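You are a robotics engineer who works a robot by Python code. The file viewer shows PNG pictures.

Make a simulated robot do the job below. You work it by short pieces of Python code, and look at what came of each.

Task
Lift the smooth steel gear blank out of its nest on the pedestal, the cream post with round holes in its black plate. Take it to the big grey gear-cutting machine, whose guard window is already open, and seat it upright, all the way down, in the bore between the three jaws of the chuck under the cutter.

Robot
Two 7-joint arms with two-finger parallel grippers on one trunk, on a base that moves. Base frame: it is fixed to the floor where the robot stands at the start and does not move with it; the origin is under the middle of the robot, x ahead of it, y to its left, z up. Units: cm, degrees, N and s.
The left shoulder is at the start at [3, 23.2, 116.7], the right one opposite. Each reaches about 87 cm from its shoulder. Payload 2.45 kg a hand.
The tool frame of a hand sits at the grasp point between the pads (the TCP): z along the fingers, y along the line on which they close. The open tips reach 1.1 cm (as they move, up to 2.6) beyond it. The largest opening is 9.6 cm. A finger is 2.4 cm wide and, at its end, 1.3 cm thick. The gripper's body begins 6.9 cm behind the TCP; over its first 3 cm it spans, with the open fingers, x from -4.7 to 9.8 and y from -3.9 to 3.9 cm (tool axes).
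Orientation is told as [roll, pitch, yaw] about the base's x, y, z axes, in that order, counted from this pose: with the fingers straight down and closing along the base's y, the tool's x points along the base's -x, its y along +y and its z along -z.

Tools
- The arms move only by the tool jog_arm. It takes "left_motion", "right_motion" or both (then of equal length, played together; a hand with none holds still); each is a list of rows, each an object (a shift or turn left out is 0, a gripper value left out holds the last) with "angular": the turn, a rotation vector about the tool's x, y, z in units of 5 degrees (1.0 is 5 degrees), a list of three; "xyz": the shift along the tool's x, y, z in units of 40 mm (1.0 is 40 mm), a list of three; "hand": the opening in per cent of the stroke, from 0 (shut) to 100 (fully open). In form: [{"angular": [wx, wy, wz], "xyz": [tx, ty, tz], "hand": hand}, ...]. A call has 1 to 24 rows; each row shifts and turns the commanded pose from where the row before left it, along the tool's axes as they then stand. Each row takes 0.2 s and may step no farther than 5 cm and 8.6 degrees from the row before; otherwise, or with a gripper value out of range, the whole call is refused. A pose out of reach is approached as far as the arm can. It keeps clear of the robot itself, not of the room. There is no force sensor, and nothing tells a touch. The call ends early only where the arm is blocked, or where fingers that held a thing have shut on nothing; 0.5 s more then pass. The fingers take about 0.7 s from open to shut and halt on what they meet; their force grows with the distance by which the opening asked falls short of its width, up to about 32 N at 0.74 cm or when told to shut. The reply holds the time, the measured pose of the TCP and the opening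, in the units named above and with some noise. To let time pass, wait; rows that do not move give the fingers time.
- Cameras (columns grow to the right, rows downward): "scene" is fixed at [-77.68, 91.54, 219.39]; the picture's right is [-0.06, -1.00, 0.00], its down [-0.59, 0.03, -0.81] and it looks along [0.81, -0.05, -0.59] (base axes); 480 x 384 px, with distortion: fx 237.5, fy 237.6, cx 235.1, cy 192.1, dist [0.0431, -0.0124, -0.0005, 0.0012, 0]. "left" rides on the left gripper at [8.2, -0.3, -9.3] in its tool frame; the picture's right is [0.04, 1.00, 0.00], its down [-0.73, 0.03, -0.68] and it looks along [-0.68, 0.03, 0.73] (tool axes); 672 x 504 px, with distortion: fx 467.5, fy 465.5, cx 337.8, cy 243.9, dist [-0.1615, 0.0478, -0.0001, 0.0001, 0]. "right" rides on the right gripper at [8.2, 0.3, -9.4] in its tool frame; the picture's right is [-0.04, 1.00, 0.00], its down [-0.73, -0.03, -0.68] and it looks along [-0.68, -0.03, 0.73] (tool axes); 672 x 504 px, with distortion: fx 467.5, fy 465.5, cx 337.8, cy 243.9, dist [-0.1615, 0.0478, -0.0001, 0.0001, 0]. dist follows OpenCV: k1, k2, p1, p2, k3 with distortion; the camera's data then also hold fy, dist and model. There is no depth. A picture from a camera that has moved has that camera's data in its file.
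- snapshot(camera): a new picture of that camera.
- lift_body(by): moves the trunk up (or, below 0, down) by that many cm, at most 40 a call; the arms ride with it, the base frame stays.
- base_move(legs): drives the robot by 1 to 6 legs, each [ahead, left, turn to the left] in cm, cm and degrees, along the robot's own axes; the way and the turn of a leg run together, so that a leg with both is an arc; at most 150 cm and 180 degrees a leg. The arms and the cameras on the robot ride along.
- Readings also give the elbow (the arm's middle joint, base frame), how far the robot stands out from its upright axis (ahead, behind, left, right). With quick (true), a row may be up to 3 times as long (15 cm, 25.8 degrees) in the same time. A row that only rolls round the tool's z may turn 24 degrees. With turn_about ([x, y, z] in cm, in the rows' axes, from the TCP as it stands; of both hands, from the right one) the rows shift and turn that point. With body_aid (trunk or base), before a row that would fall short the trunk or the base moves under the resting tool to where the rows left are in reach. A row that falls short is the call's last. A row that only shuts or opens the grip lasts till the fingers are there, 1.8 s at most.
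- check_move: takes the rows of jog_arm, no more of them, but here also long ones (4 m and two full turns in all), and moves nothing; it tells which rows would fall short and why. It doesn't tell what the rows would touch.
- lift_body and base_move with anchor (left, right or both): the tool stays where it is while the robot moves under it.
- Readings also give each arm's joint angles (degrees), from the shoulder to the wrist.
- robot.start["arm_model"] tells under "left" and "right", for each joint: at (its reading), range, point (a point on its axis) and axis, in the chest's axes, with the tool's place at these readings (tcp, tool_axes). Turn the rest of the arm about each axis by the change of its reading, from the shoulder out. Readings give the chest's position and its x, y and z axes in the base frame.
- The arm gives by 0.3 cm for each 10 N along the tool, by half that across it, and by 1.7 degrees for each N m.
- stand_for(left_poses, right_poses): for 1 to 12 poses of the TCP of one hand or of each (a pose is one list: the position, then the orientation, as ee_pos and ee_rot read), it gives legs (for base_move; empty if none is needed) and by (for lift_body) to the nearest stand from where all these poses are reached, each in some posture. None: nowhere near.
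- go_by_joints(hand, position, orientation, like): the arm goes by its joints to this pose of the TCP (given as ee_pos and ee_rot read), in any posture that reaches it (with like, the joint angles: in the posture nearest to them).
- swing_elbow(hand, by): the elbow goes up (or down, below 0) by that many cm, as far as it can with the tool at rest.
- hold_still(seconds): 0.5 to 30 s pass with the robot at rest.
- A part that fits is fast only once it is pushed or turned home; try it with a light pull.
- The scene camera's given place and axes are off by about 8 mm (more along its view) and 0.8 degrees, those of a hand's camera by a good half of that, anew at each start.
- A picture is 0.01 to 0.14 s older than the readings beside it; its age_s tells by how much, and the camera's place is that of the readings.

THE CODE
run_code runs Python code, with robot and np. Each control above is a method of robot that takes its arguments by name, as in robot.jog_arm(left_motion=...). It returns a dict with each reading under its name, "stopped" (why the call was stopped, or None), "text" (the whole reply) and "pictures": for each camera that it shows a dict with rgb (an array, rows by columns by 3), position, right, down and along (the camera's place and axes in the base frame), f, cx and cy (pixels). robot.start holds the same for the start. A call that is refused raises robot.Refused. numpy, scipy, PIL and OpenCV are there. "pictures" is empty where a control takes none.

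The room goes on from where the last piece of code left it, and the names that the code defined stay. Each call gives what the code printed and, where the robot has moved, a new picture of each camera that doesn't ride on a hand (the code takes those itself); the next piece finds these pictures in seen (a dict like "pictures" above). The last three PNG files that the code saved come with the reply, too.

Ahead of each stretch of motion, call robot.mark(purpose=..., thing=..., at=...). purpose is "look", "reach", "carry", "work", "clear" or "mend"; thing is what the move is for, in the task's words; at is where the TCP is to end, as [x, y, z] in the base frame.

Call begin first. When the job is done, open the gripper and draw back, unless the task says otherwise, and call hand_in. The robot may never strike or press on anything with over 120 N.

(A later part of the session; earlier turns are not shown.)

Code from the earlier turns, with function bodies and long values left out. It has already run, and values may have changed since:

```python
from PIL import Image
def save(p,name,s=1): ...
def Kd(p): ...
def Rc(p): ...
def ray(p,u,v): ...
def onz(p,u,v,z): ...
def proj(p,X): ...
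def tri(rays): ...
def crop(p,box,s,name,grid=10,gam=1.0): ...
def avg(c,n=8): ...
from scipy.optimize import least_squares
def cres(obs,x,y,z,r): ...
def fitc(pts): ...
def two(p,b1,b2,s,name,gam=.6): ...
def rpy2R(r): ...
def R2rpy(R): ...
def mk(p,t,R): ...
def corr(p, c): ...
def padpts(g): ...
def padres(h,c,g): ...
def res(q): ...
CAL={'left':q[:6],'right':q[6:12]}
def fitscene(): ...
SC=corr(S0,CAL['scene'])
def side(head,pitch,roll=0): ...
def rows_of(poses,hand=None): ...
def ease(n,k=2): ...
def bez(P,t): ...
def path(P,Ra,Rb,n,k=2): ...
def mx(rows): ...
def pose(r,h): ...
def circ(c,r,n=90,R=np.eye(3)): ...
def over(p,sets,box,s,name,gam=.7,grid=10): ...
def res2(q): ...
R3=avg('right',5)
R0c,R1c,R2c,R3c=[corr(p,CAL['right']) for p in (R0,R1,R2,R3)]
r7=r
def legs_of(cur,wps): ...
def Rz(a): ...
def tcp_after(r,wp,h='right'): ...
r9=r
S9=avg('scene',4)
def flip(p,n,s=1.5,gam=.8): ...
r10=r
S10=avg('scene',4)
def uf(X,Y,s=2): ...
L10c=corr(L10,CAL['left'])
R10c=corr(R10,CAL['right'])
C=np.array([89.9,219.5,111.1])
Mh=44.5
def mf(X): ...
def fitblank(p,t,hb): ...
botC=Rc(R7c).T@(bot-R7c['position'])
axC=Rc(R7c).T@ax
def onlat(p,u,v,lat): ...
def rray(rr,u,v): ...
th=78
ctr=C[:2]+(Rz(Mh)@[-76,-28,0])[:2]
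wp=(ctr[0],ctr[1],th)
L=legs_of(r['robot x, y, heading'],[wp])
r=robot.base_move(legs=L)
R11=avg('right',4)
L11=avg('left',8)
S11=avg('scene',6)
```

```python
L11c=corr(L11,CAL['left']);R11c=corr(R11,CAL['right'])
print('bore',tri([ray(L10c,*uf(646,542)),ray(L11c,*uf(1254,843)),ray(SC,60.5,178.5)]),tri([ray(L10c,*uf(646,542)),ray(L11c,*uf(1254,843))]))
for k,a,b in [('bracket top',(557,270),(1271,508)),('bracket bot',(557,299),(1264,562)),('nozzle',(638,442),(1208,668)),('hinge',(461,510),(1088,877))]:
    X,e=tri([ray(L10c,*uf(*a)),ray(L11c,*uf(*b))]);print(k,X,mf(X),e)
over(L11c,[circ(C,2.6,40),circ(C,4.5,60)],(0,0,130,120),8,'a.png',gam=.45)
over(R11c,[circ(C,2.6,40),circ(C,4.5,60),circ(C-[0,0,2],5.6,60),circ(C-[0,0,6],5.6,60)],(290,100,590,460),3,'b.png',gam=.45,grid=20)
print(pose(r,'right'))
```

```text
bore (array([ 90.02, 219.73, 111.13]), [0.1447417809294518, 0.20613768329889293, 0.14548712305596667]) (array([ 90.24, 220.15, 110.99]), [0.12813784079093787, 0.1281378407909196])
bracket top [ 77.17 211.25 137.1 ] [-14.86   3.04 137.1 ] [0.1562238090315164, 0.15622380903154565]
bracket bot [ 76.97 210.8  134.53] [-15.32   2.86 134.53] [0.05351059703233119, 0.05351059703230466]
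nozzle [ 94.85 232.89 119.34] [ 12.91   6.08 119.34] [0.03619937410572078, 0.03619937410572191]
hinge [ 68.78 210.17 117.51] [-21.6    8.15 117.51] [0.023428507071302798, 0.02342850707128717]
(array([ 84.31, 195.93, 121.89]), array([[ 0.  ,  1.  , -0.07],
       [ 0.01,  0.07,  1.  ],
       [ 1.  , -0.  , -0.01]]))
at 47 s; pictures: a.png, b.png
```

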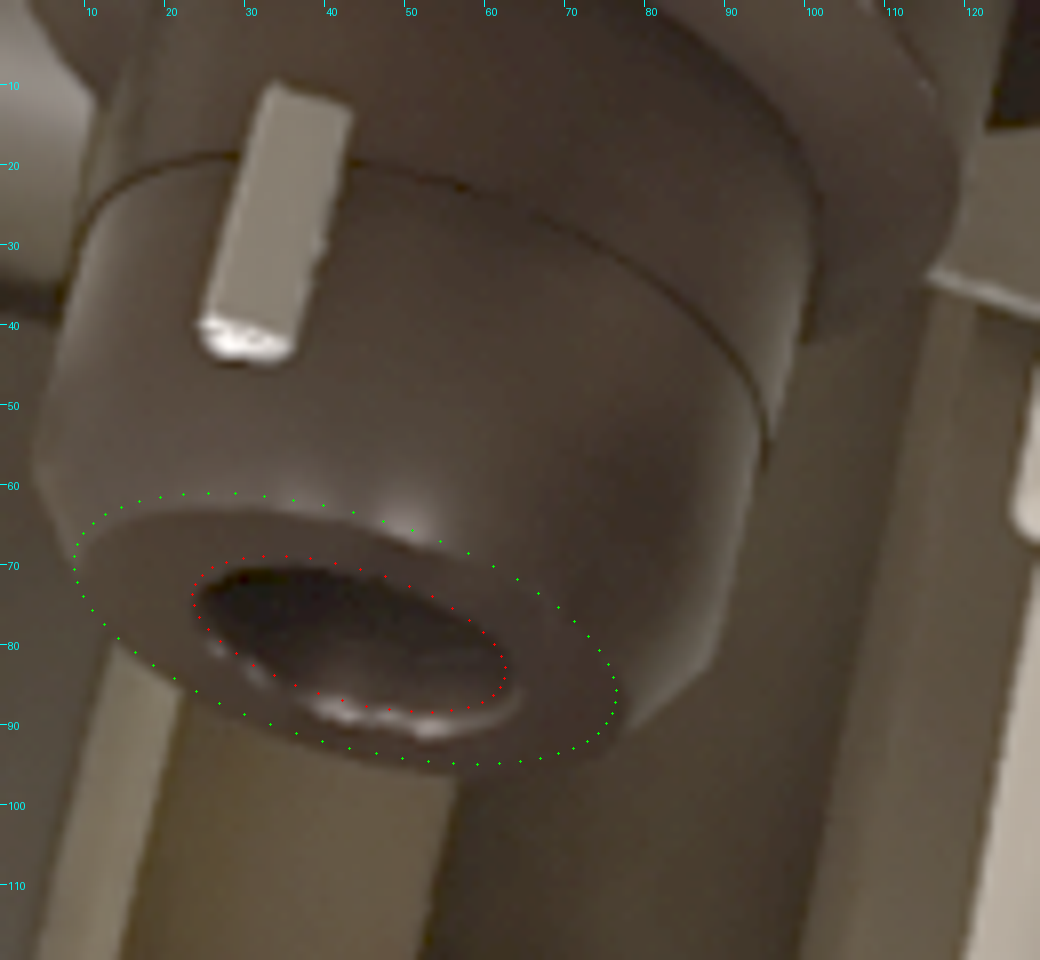

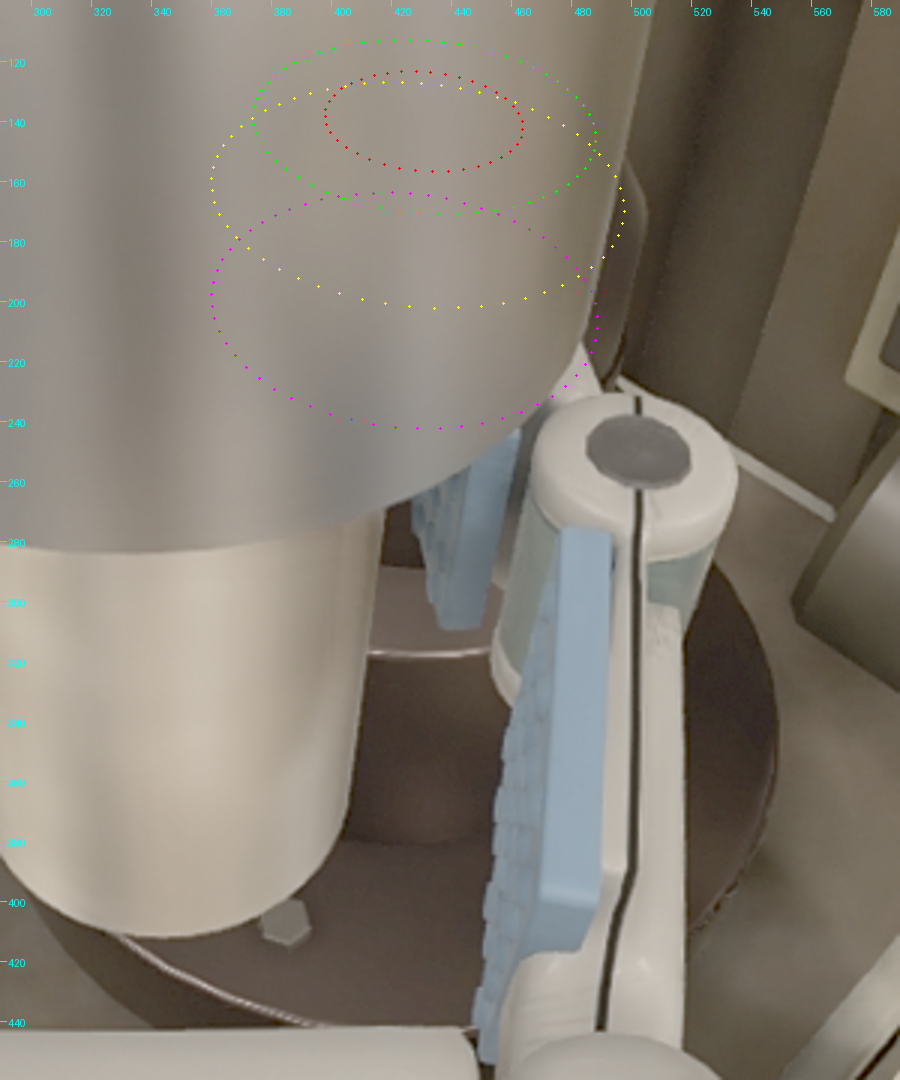

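```python
C=np.array([90.3,219.9,111.15]);botT=np.array([-7.31,.22,1.05])
t,R=pose(r,'right');Rg=side(94,.2);pg=C+[0,0,2.5]-Rg@botT
rows=rows_of(path([t,(t+pg)/2+[0,0,1],pg],R,Rg,14,3))
c=robot.check_move(right_motion=rows+[{'xyz':[-2.3,0,0]}])['text'];print(c,pg)
assert 'every row' in c
robot.mark(purpose='carry',thing='steel gear blank',at=pg.tolist())
r=robot.jog_arm(right_motion=rows);print(r['text'])
r12=r;R12=avg('right',8);L12=avg('left',8);save(R12,'a.png',1.25)
R12c=corr(R12,CAL['right']);L12c=corr(L12,CAL['left'])
def blank(p): return p['position']+Rc(p)@botC,np.degrees((Rc(p)@axC)[:2])
bt,tilt=blank(R12c);print(bt,tilt)
over(R12c,[circ(C,2.55,60),circ(C,4.5,60),circ(bt,2.41,60)],(220,280,470,450),5,'b.png',gam=.45)
over(L12c,[circ(C,2.55,30),circ(bt,2.41,30)],(0,20,130,200),6,'c.png',gam=.5)
```

```text
every row is in reach [ 90.15 218.86 120.96]
clock: 50.0
left_ee_pos: [41.03, 183.96, 141.9]
left_ee_rot: [0.0, -34.9, 78.8]
left_width: 9.62
left_joint angles: [119.7, 50.8, -56.8, 124.7, 103.9, -115.5, 76.0]
left_elbow: [12.15, 176.36, 142.12]
right_ee_pos: [90.34, 219.19, 120.6]
right_ee_rot: [-2.0, 89.6, -88.0]
right_width: 4.68
right_joint angles: [67.8, 35.0, -63.9, 74.4, -2.3, -19.9, -110.1]
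right_elbow: [100.91, 167.21, 118.62]
right joints allow a turn about the tool's z of: [280.0, -150.0]
trunk travel left (down, up): [-45.6, 11.0]
robot x, y, heading: [55.15, 145.62, 79.0]
stands out: [82.2, 30.9, 55.7, 48.8]
chest position: [55.59, 146.83, 128.83]
chest axes: [[0.1949, 0.9807, -0.0149], [-0.9808, 0.1949, 0.0012], [0.004, 0.0144, 0.9999]]
[ 90.27 220.04 113.2 ] [-0.15  0.02]
at 50 s; pictures: scene, a.png, b.png, c.png
```

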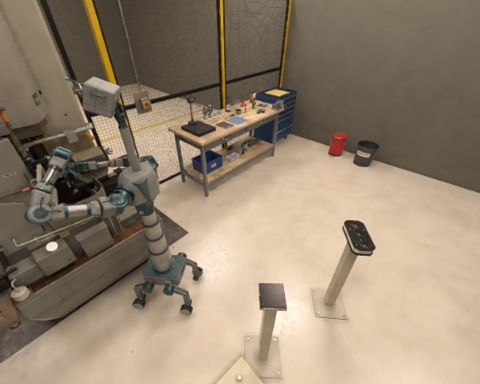

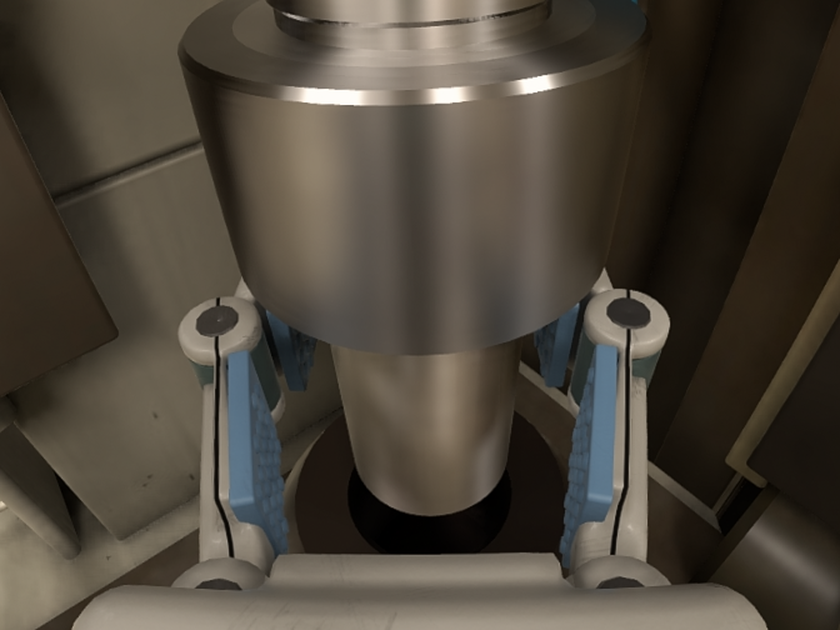

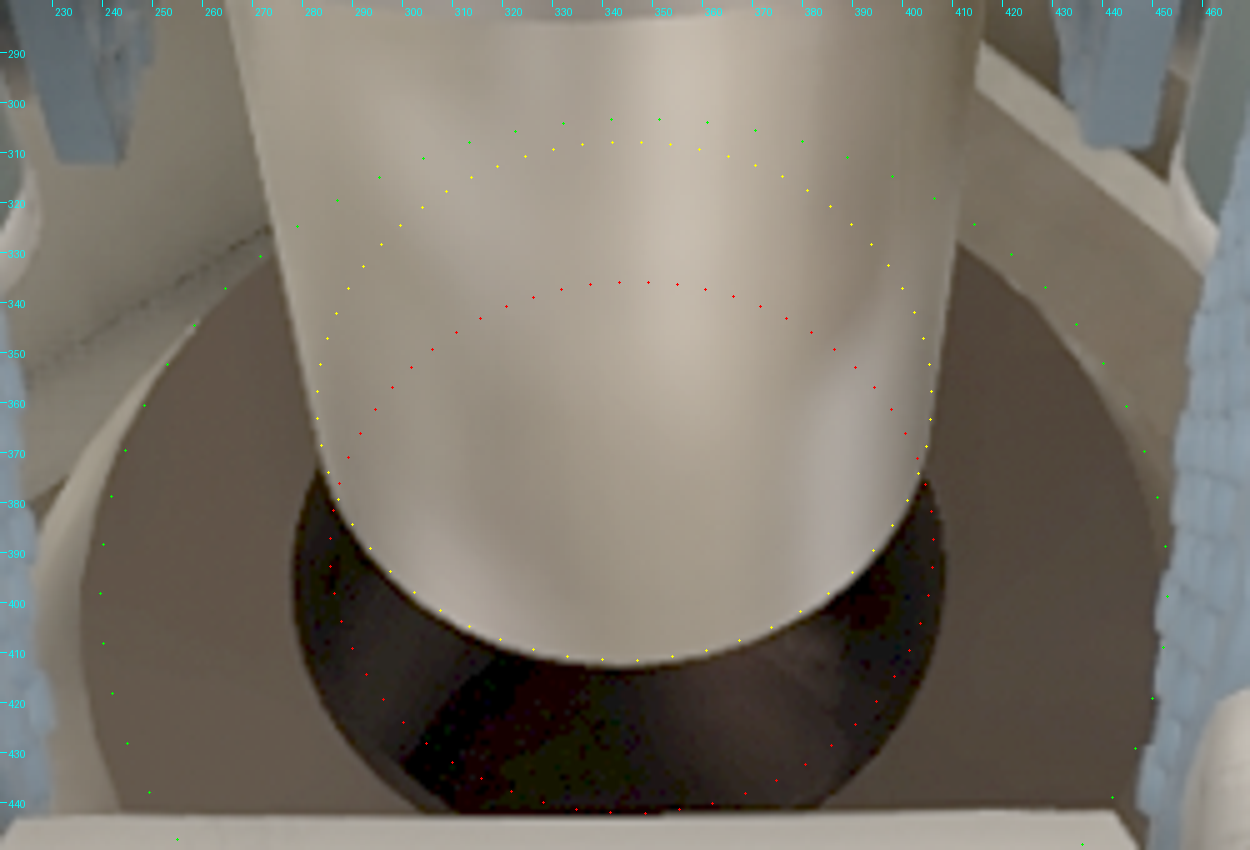

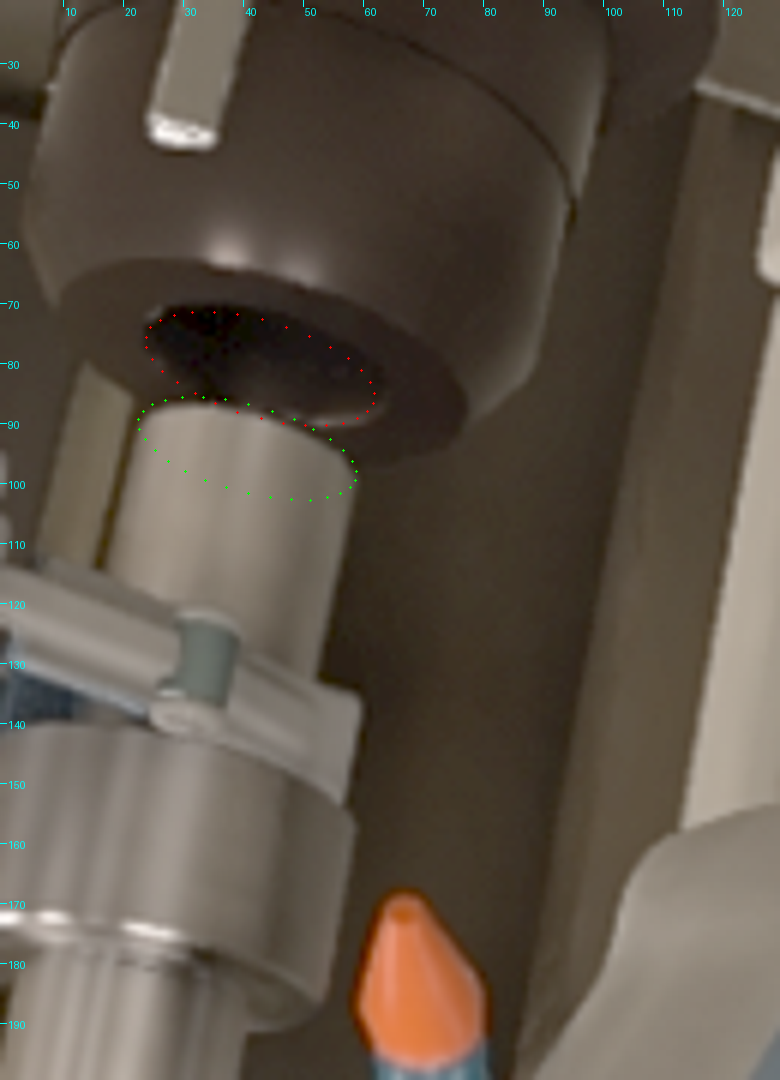

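```python
bo=[(283,373),(279.5,383),(278,394),(280,409),(287,424),(297,436),(304,441.5),(404.5,374),(407.5,383),(408.7,394),(406.5,410),(399,426),(390,436),(384,441)]
ou=[(274,330),(258,347),(246,364),(238,385),(235.5,405),(238,426),(243,441),(411,328),(428,343),(441,362),(449,380)]
bb=[(288,382),(297,394),(310,405),(325,410.8),(343,413),(362,410.7),(380,403),(394,391),(403,376)]
for z in (110.8,111.0,111.2):print(z,fitc([onz(R12c,u,v,z) for u,v in bo]),fitc([onz(R12c,u,v,z) for u,v in ou]))
print('shaft',fitc([onz(R12c,u,v,bt[2]) for u,v in bb]))
ouL=[(9,70),(14,64.5),(27,62.3),(45,65.5),(62,73),(73,81),(77.5,89),(70,95),(60,96),(14,80)]
bbL=[(22.5,90),(27,87),(34,86.2),(43,88),(51,91.5),(57,96),(58.7,100)]
def f(q):
    Lc=corr(L12c,np.r_[0,0,0,q[5],q[6],0])
    return np.r_[np.array(cres([(R12c,bo)],*q[:3],q[3])+cres([(R12c,ou)],*q[:3],q[4]))/.03,np.array(cres([(Lc,ouL)],*q[:3],q[4])+cres([(Lc,bbL)],bt[0],bt[1]-.05,bt[2],2.41))/.1]
s=least_squares(f,[*C,2.75,4.5,0,0]);print(s.x,np.abs(s.fun).max());C=s.x[:3]
print(least_squares(lambda z:cres([(R12c,[(300,432),(310,421),(321,412)])],C[0],C[1],z[0],2.5),[105]).x)
R12b=avg('right',25);a=np.clip(R12b['rgb'].astype(float)*9,0,255).astype(np.uint8);crop(a,(265,360,425,450),7,'a.png',gam=.7)
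```

```text
110.8 (array([ 90.2 , 219.83]), np.float64(2.79), np.float64(0.018)) (array([ 90.19, 219.79]), np.float64(4.61), np.float64(0.044))
111.0 (array([ 90.21, 219.72]), np.float64(2.76), np.float64(0.018)) (array([ 90.2 , 219.68]), np.float64(4.56), np.float64(0.043))
111.2 (array([ 90.22, 219.61]), np.float64(2.73), np.float64(0.018)) (array([ 90.21, 219.57]), np.float64(4.51), np.float64(0.043))
shaft (array([ 90.27, 219.96]), np.float64(2.39), np.float64(0.017))
[ 90.2  219.69 111.03   2.75   4.54   0.1   -0.02] 1.787822112532309
[104.94]
at 50 s; pictures: a.png
```

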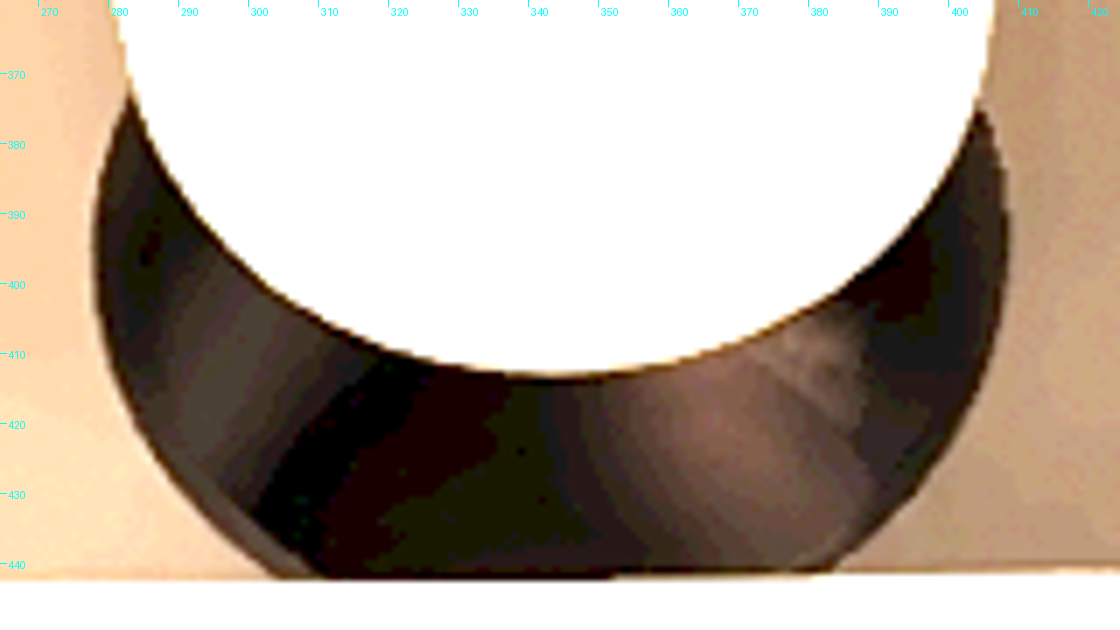

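```python
t,R=pose(r,'right');d=np.array([-.07,-.27,0])
ps=[(t+d*a-[0,0,z],R) for a,z in [(0,0),(.5,.3),(.9,.8),(1,1.3),(1,1.8),(1,2.3),(1,2.8),(1,3.3),(1,3.8)]]
robot.mark(purpose='carry',thing='steel gear blank',at=[t[0]+d[0],t[1]+d[1],112.4])
r=robot.jog_arm(right_motion=rows_of(ps));print(r['right_ee_pos'],r['right_ee_rot'],r['right_width'],r['stopped'],r['chest axes'][2],'aim',ps[-1][0])
r13=r;R13=avg('right',5);L13=avg('left',5);save(R13,'a.png',1.25)
R13c=corr(R13,CAL['right']);L13c=corr(L13,CAL['left']);bt,tilt=blank(R13c);print(bt,tilt)
over(R13c,[circ(C,2.75,60),circ(C,4.54,60)],(220,280,470,450),5,'b.png',gam=.45)
crop(L13['rgb'][::-1,::-1],(542,300,672,490),5,'c.png',gam=.5)
```

```text
[90.12, 218.78, 117.05] [-27.5, 89.7, -113.6] 4.68 None [0.004, 0.0145, 0.9999] aim [ 90.27 218.92 116.8 ]
[ 90.02 219.71 109.67] [-0.04 -0.19]
at 53 s; pictures: scene, a.png, b.png, c.png
```

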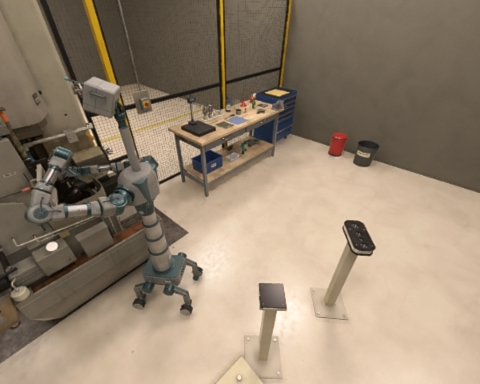

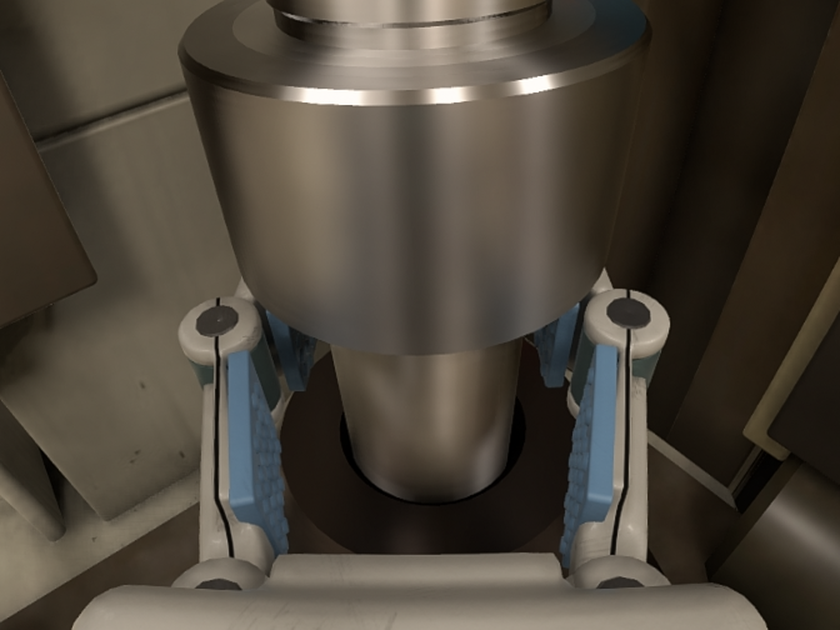

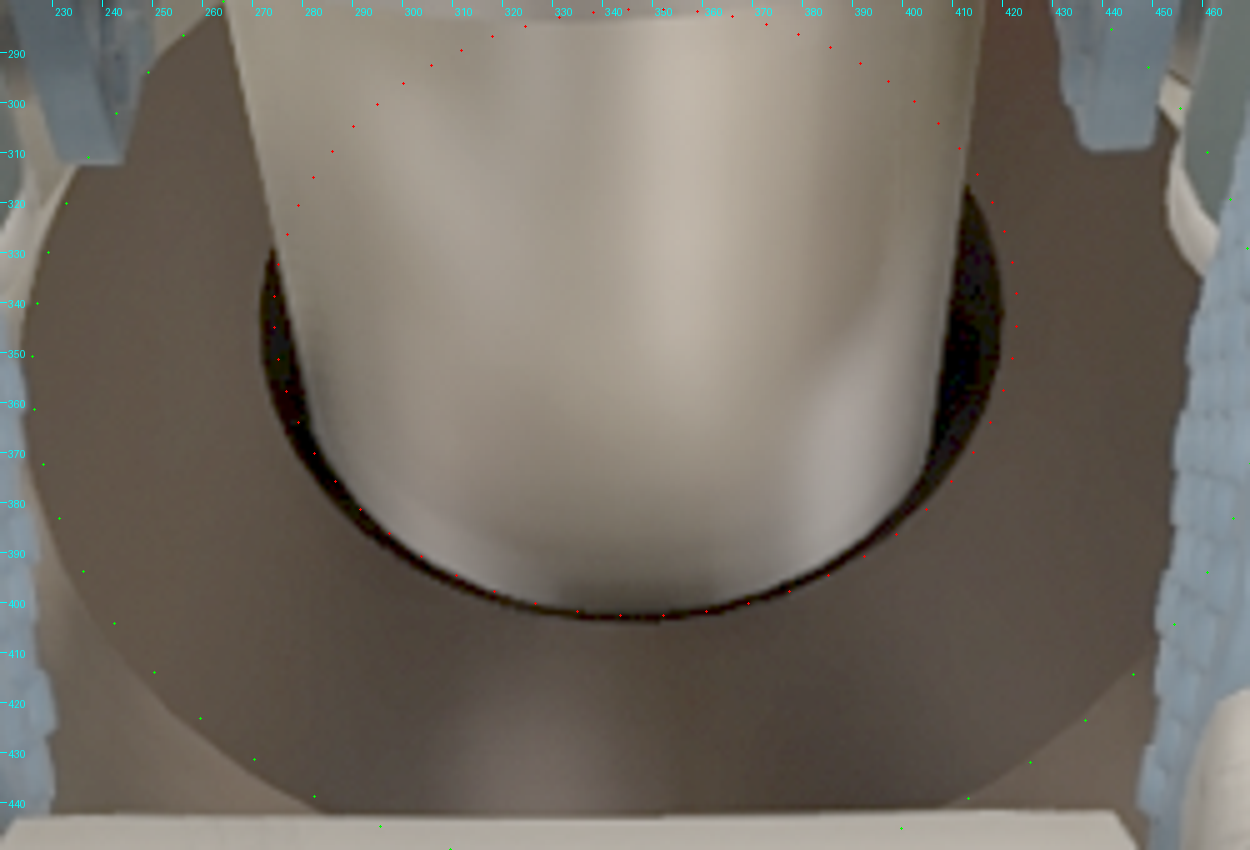

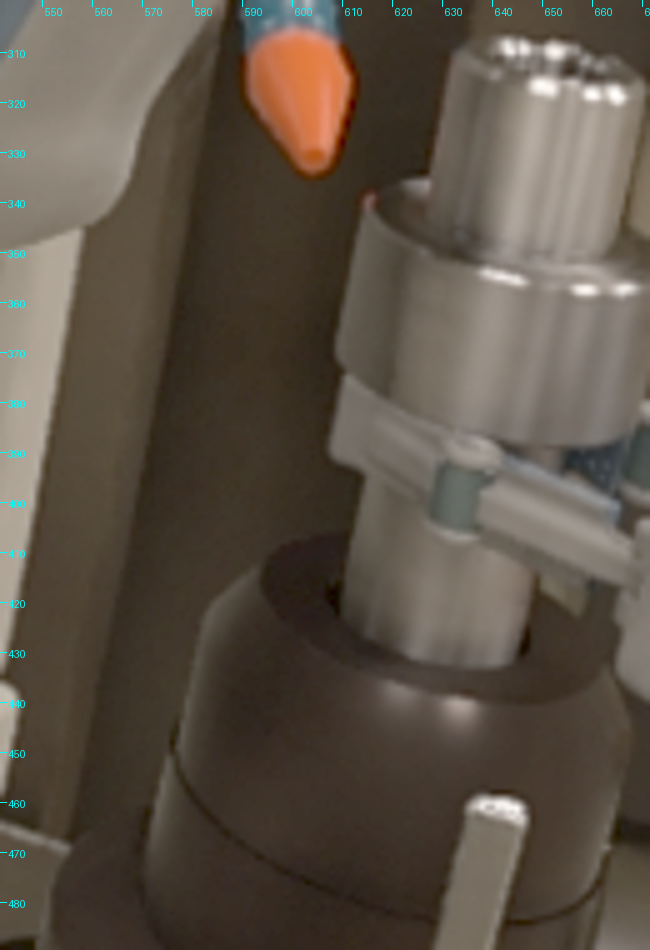

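```python
t,R=pose(r,'right');d=np.array([.08,0,0])
ps=[(t+d*a-[0,0,z],R) for a,z in [(0,0),(.7,.35),(1,.95),(1,1.6),(1,2.25),(1,2.9),(1,3.45),(1,3.85),(1,4.1)]]
robot.mark(purpose='carry',thing='steel gear blank',at=[t[0]+d[0],t[1]+d[1],112.4])
r=robot.jog_arm(right_motion=rows_of(ps));print(r['right_ee_pos'],r['right_ee_rot'],r['right_width'],r['stopped'],r['chest axes'][2],'aim',ps[-1][0])
r14=r;R14=avg('right',5);L14=avg('left',8);save(R14,'a.png',1.25)
R14c=corr(R14,CAL['right']);bt,tilt=blank(R14c);print(bt,tilt)
over(R14c,[circ(C,2.75,60),circ(C,4.54,60)],(200,220,490,450),4,'b.png',gam=.45)
crop(L14['rgb'][::-1,::-1],(562,330,672,470),7,'c.png',gam=.5)
```

```text
[90.28, 218.69, 113.13] [-27.5, 89.7, -113.5] 4.68 None [0.0035, 0.0148, 0.9999] aim [ 90.2  218.78 112.95]
[ 90.17 219.81 105.66] [ 0.04 -0.27]
at 55 s; pictures: scene, a.png, b.png, c.png
```

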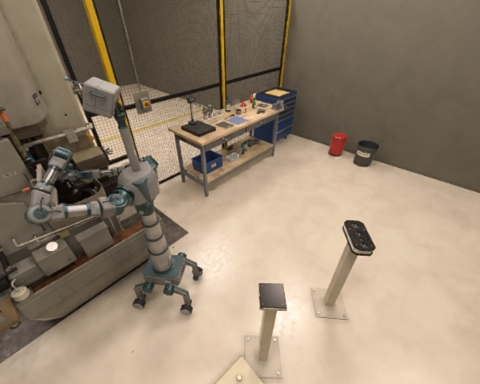

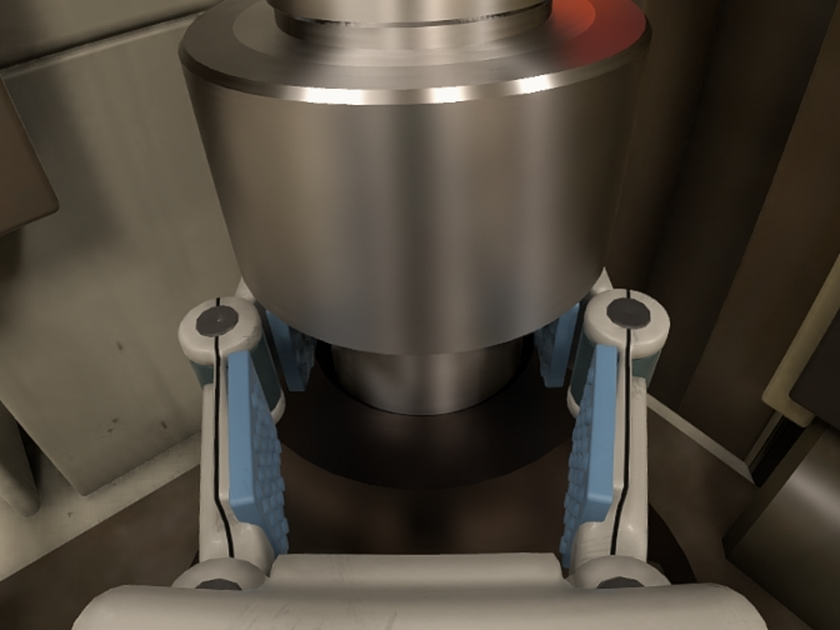

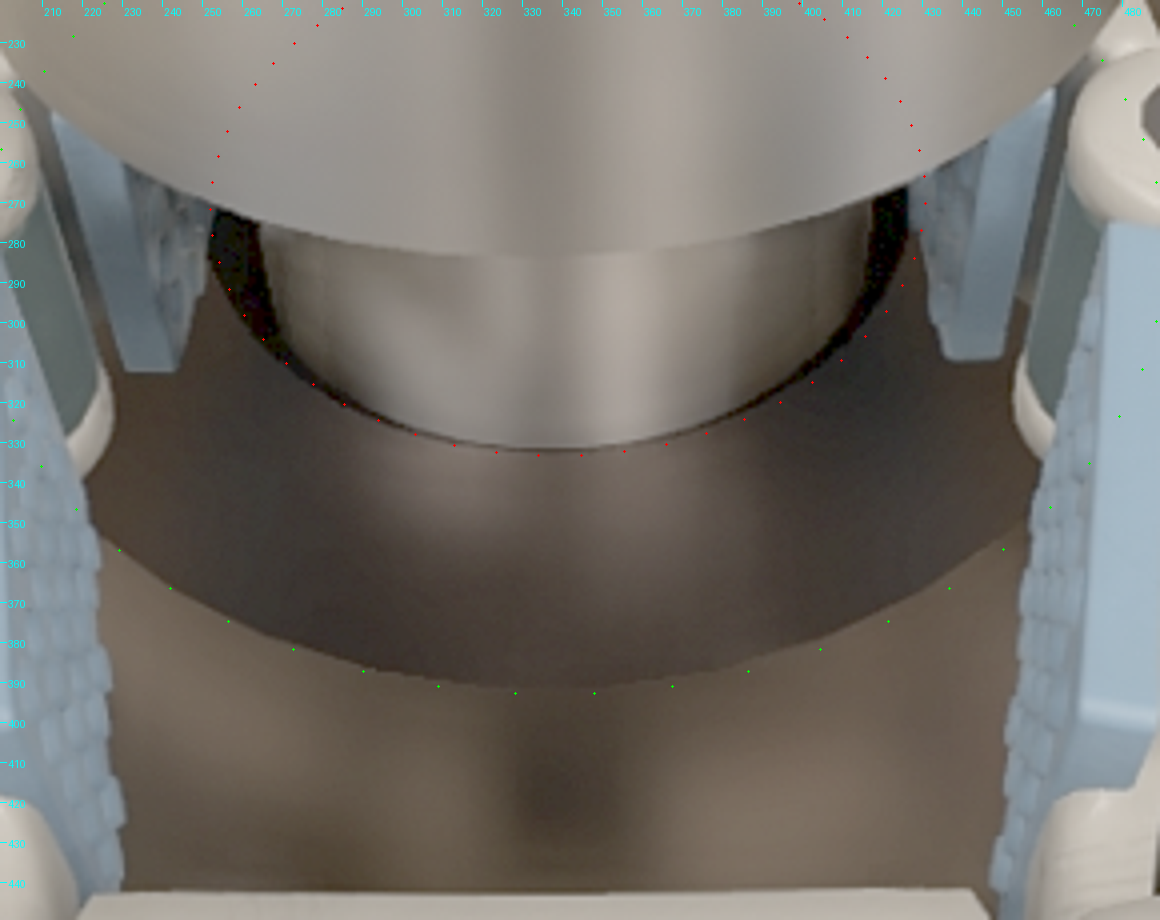

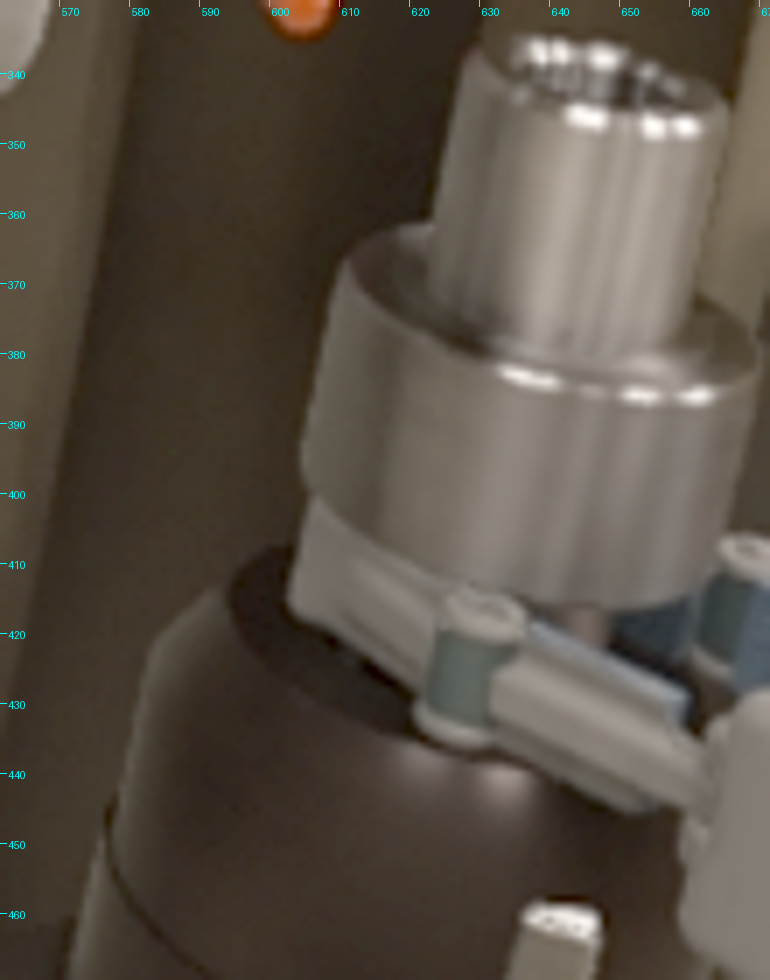

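```python
t,R=pose(r,'right')
ps=[(t-[0,0,z],R) for z in (0,.3,.6,.85,1.05)]
robot.mark(purpose='work',thing='steel gear blank',at=[t[0],t[1],112.4])
r=robot.jog_arm(right_motion=rows_of(ps));print(r['right_ee_pos'],r['right_ee_rot'],r['right_width'],r['stopped'],r['chest axes'][2],'aim',ps[-1][0])
r15=r;R15=avg('right',6);L15=avg('left',8);save(R15,'a.png',1.25)
R15c=corr(R15,CAL['right']);bt,tilt=blank(R15c);print(bt,tilt)
over(R15c,[circ(C,2.75,60),circ(C,4.54,60)],(200,220,490,450),4,'b.png',gam=.45)
crop(L15['rgb'][::-1,::-1],(562,330,672,470),7,'c.png',gam=.5)
def edge(p):
    g=p['rgb'][40:120,262:282].mean((1,2));d=np.diff(g);return 40+int(np.argmin(d))
print([edge(p) for p in (R12,R13,R14,R15)])
```

```text
[90.21, 218.74, 112.27] [-14.9, 89.9, -101.0] 4.68 None [0.0035, 0.0145, 0.9999] aim [ 90.28 218.69 112.08]
[ 90.2  219.74 104.98] [-0.02 -0.37]
[83, 83, 82, 82]
at 56 s; pictures: scene, a.png, b.png, c.png
```

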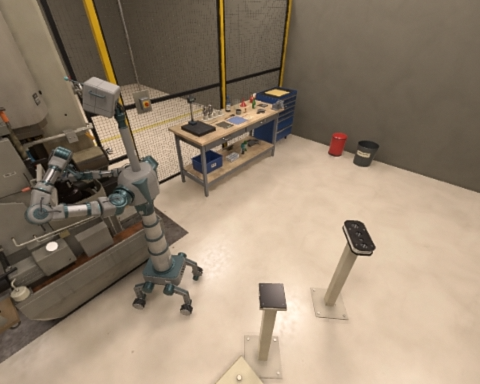

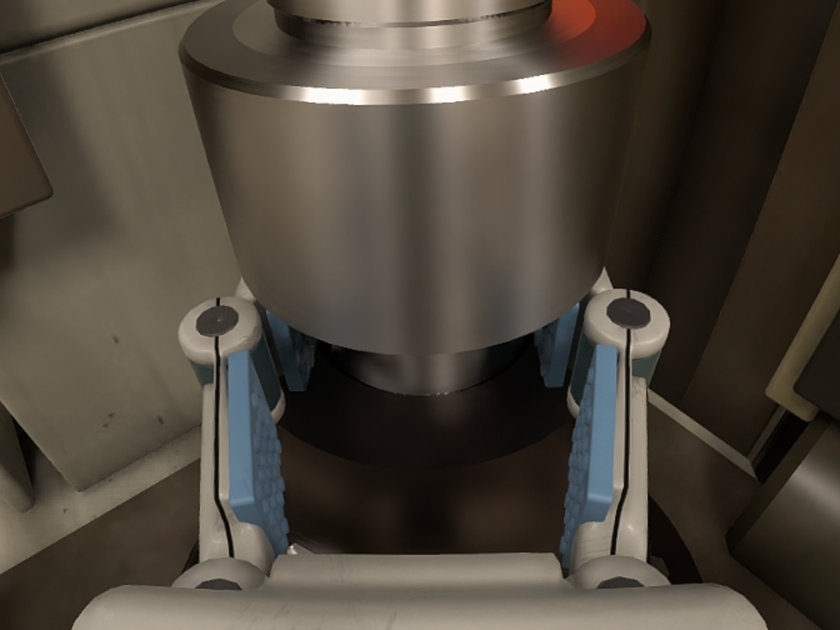

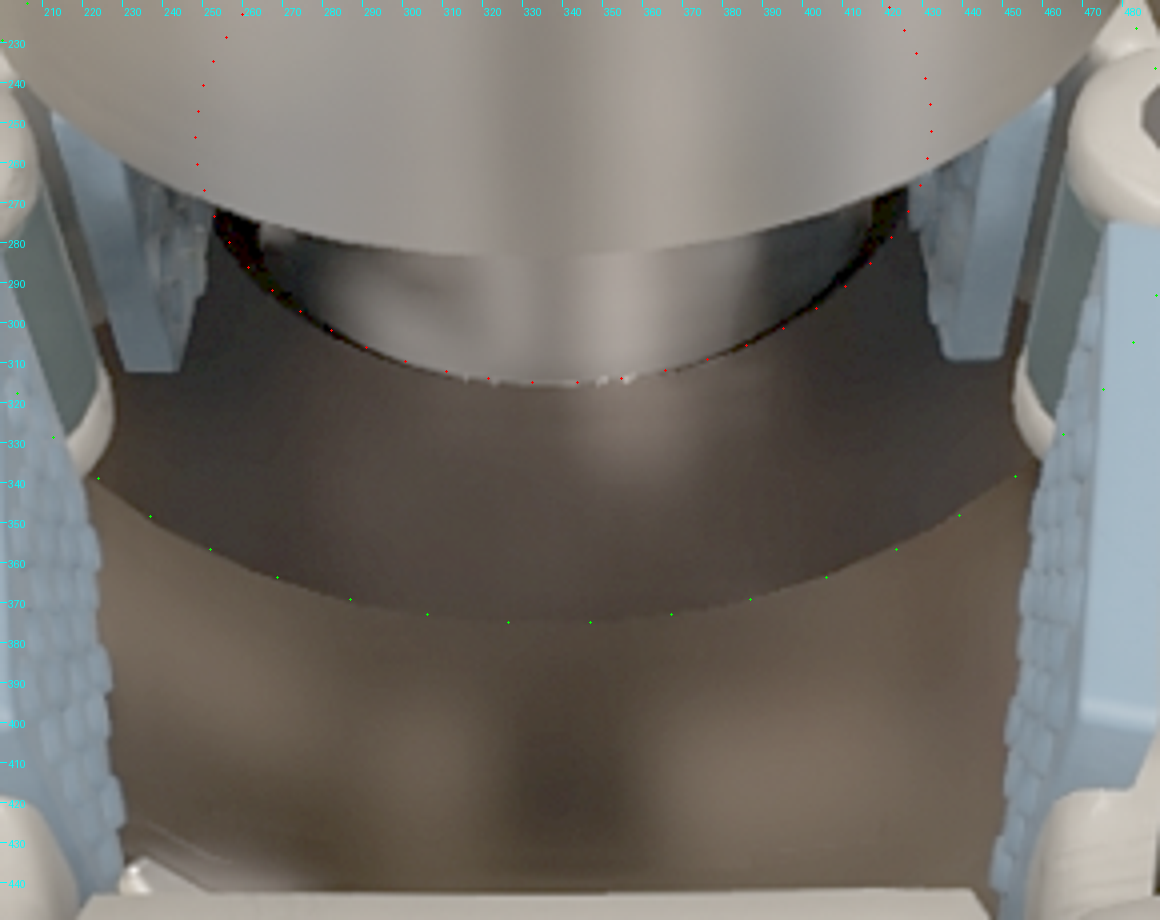

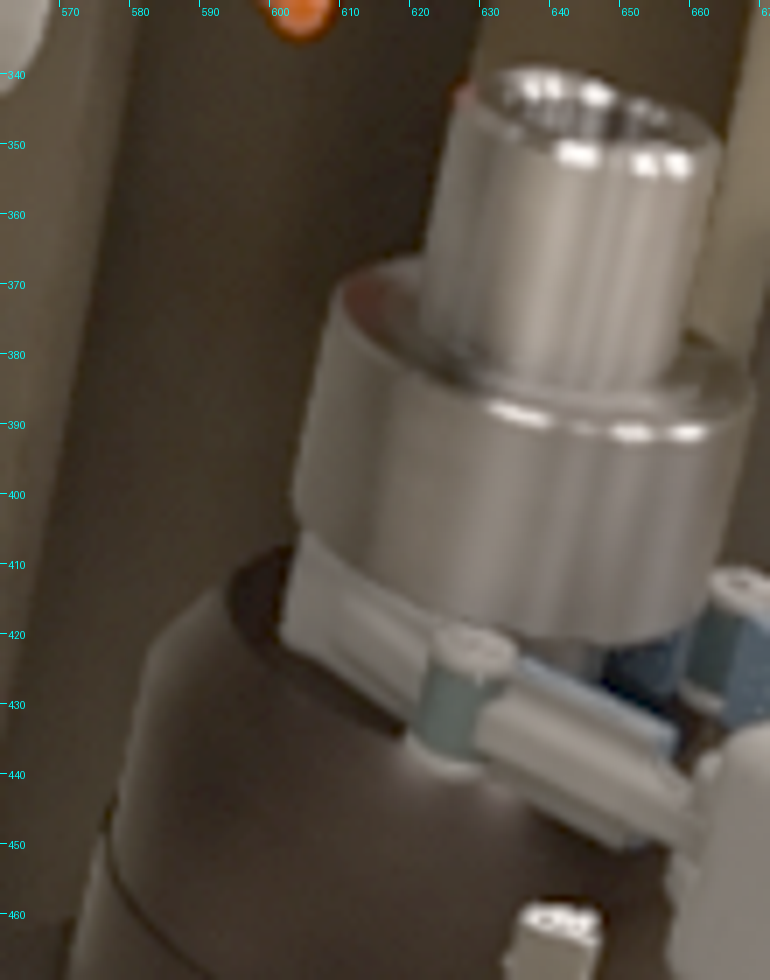

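```python
t,R=pose(r,'right')
robot.mark(purpose='clear',thing='steel gear blank',at=t.tolist())
r=robot.jog_arm(right_motion=[{'hand':55},{'hand':70},{'hand':100}]);print(r['right_ee_pos'],r['right_ee_rot'],r['right_width'],r['stopped'],r['chest axes'][2])
r16=r;R16=avg('right',6);L16=avg('left',8);save(R16,'a.png',1.25)
crop(L16['rgb'][::-1,::-1],(562,330,672,470),7,'c.png',gam=.5)
```

```text
[90.14, 218.59, 111.89] [0.2, 89.9, -85.8] 9.6 None [0.0015, 0.0097, 1.0]
at 58 s; pictures: scene, a.png, c.png
```

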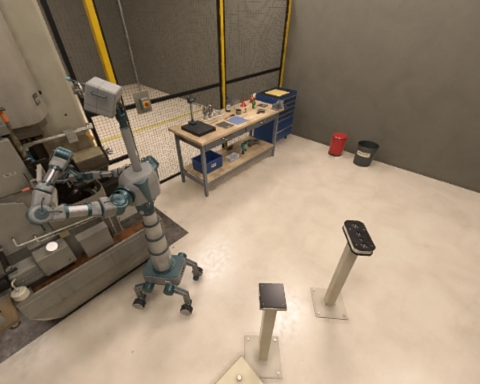

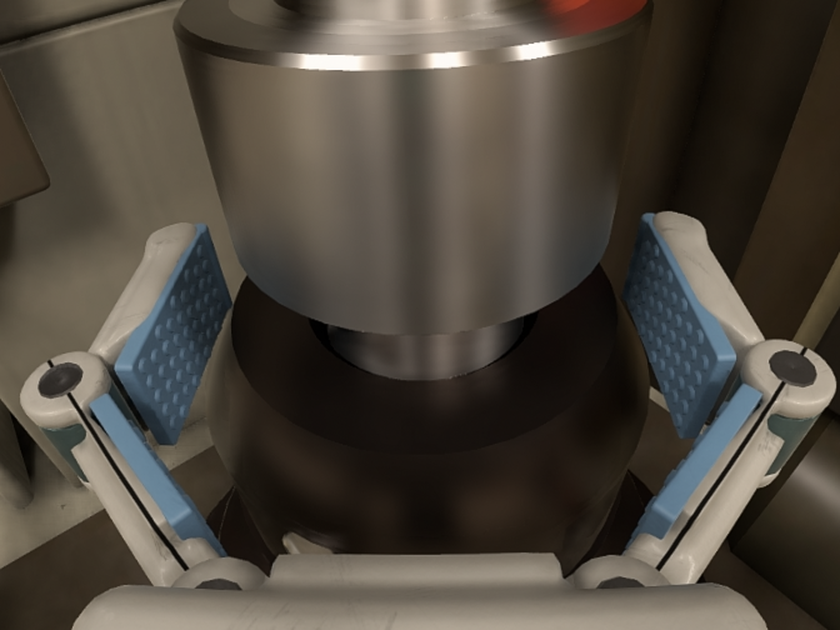

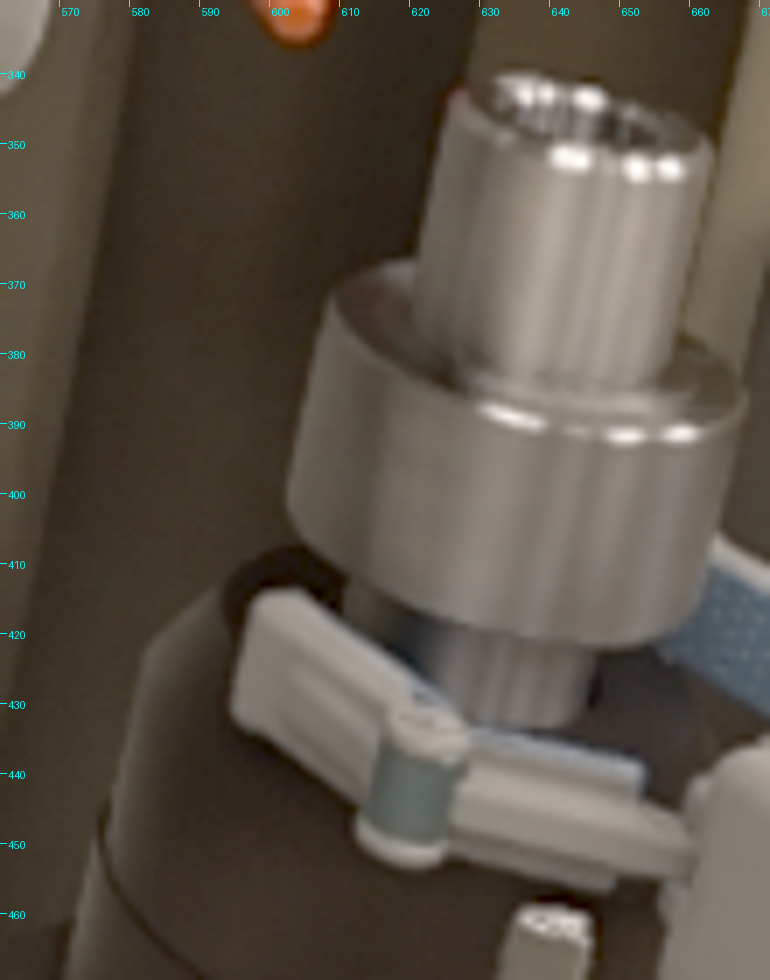

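```python
t,R=pose(r,'right');z=R[:,2];end=t-z*22+[0,0,7]
robot.mark(purpose='clear',thing='steel gear blank',at=end.tolist())
r=robot.jog_arm(right_motion=rows_of(path([t,t-z*5+[0,0,4.5],end],R,R,10,3),100));print(r['text'])
r17=r;R17=avg('right',6);L17=avg('left',8);crop(R17,(0,0,672,504),2,'a.png',gam=.7,grid=0)
L17c=corr(L17,CAL['left']);R17c=corr(R17,CAL['right'])
sets=[circ(C,4.54,40),circ([C[0],C[1],104.95+8.53],3.89,40),circ([C[0],C[1],104.95+8.53+4.3],3.89,40),circ([C[0],C[1],104.95+8.53+9.0],2.4,30)]
over(L17c,sets,(0,30,110,180),6,'c.png',gam=.5,grid=0);Image.open('c.png').rotate(180).save('c.png')
over(R17c,sets,(230,0,450,220),4,'b.png',gam=.55)
```

```text
clock: 61.1
left_ee_pos: [40.89, 183.61, 142.08]
left_ee_rot: [-0.1, -35.1, 78.7]
left_width: 9.62
left_joint angles: [119.1, 50.7, -57.1, 124.4, 103.1, -115.2, 75.4]
left_elbow: [12.21, 176.87, 141.64]
right_ee_pos: [91.72, 196.58, 118.9]
right_ee_rot: [-28.0, 89.9, -114.1]
right_width: 9.6
right_joint angles: [38.3, 64.9, -47.1, 122.8, -11.9, -34.1, -99.5]
right_elbow: [110.31, 148.8, 117.16]
right joints allow a turn about the tool's z of: [290.0, -120.0]
trunk travel left (down, up): [-45.6, 11.0]
robot x, y, heading: [55.15, 145.62, 79.0]
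stands out: [59.8, 31.0, 55.7, 61.3]
chest position: [55.41, 146.11, 128.97]
chest axes: [[0.195, 0.9808, -0.0088], [-0.9808, 0.195, 0.0005], [0.0022, 0.0085, 1.0]]
at 61 s; pictures: scene, a.png, c.png, b.png
```

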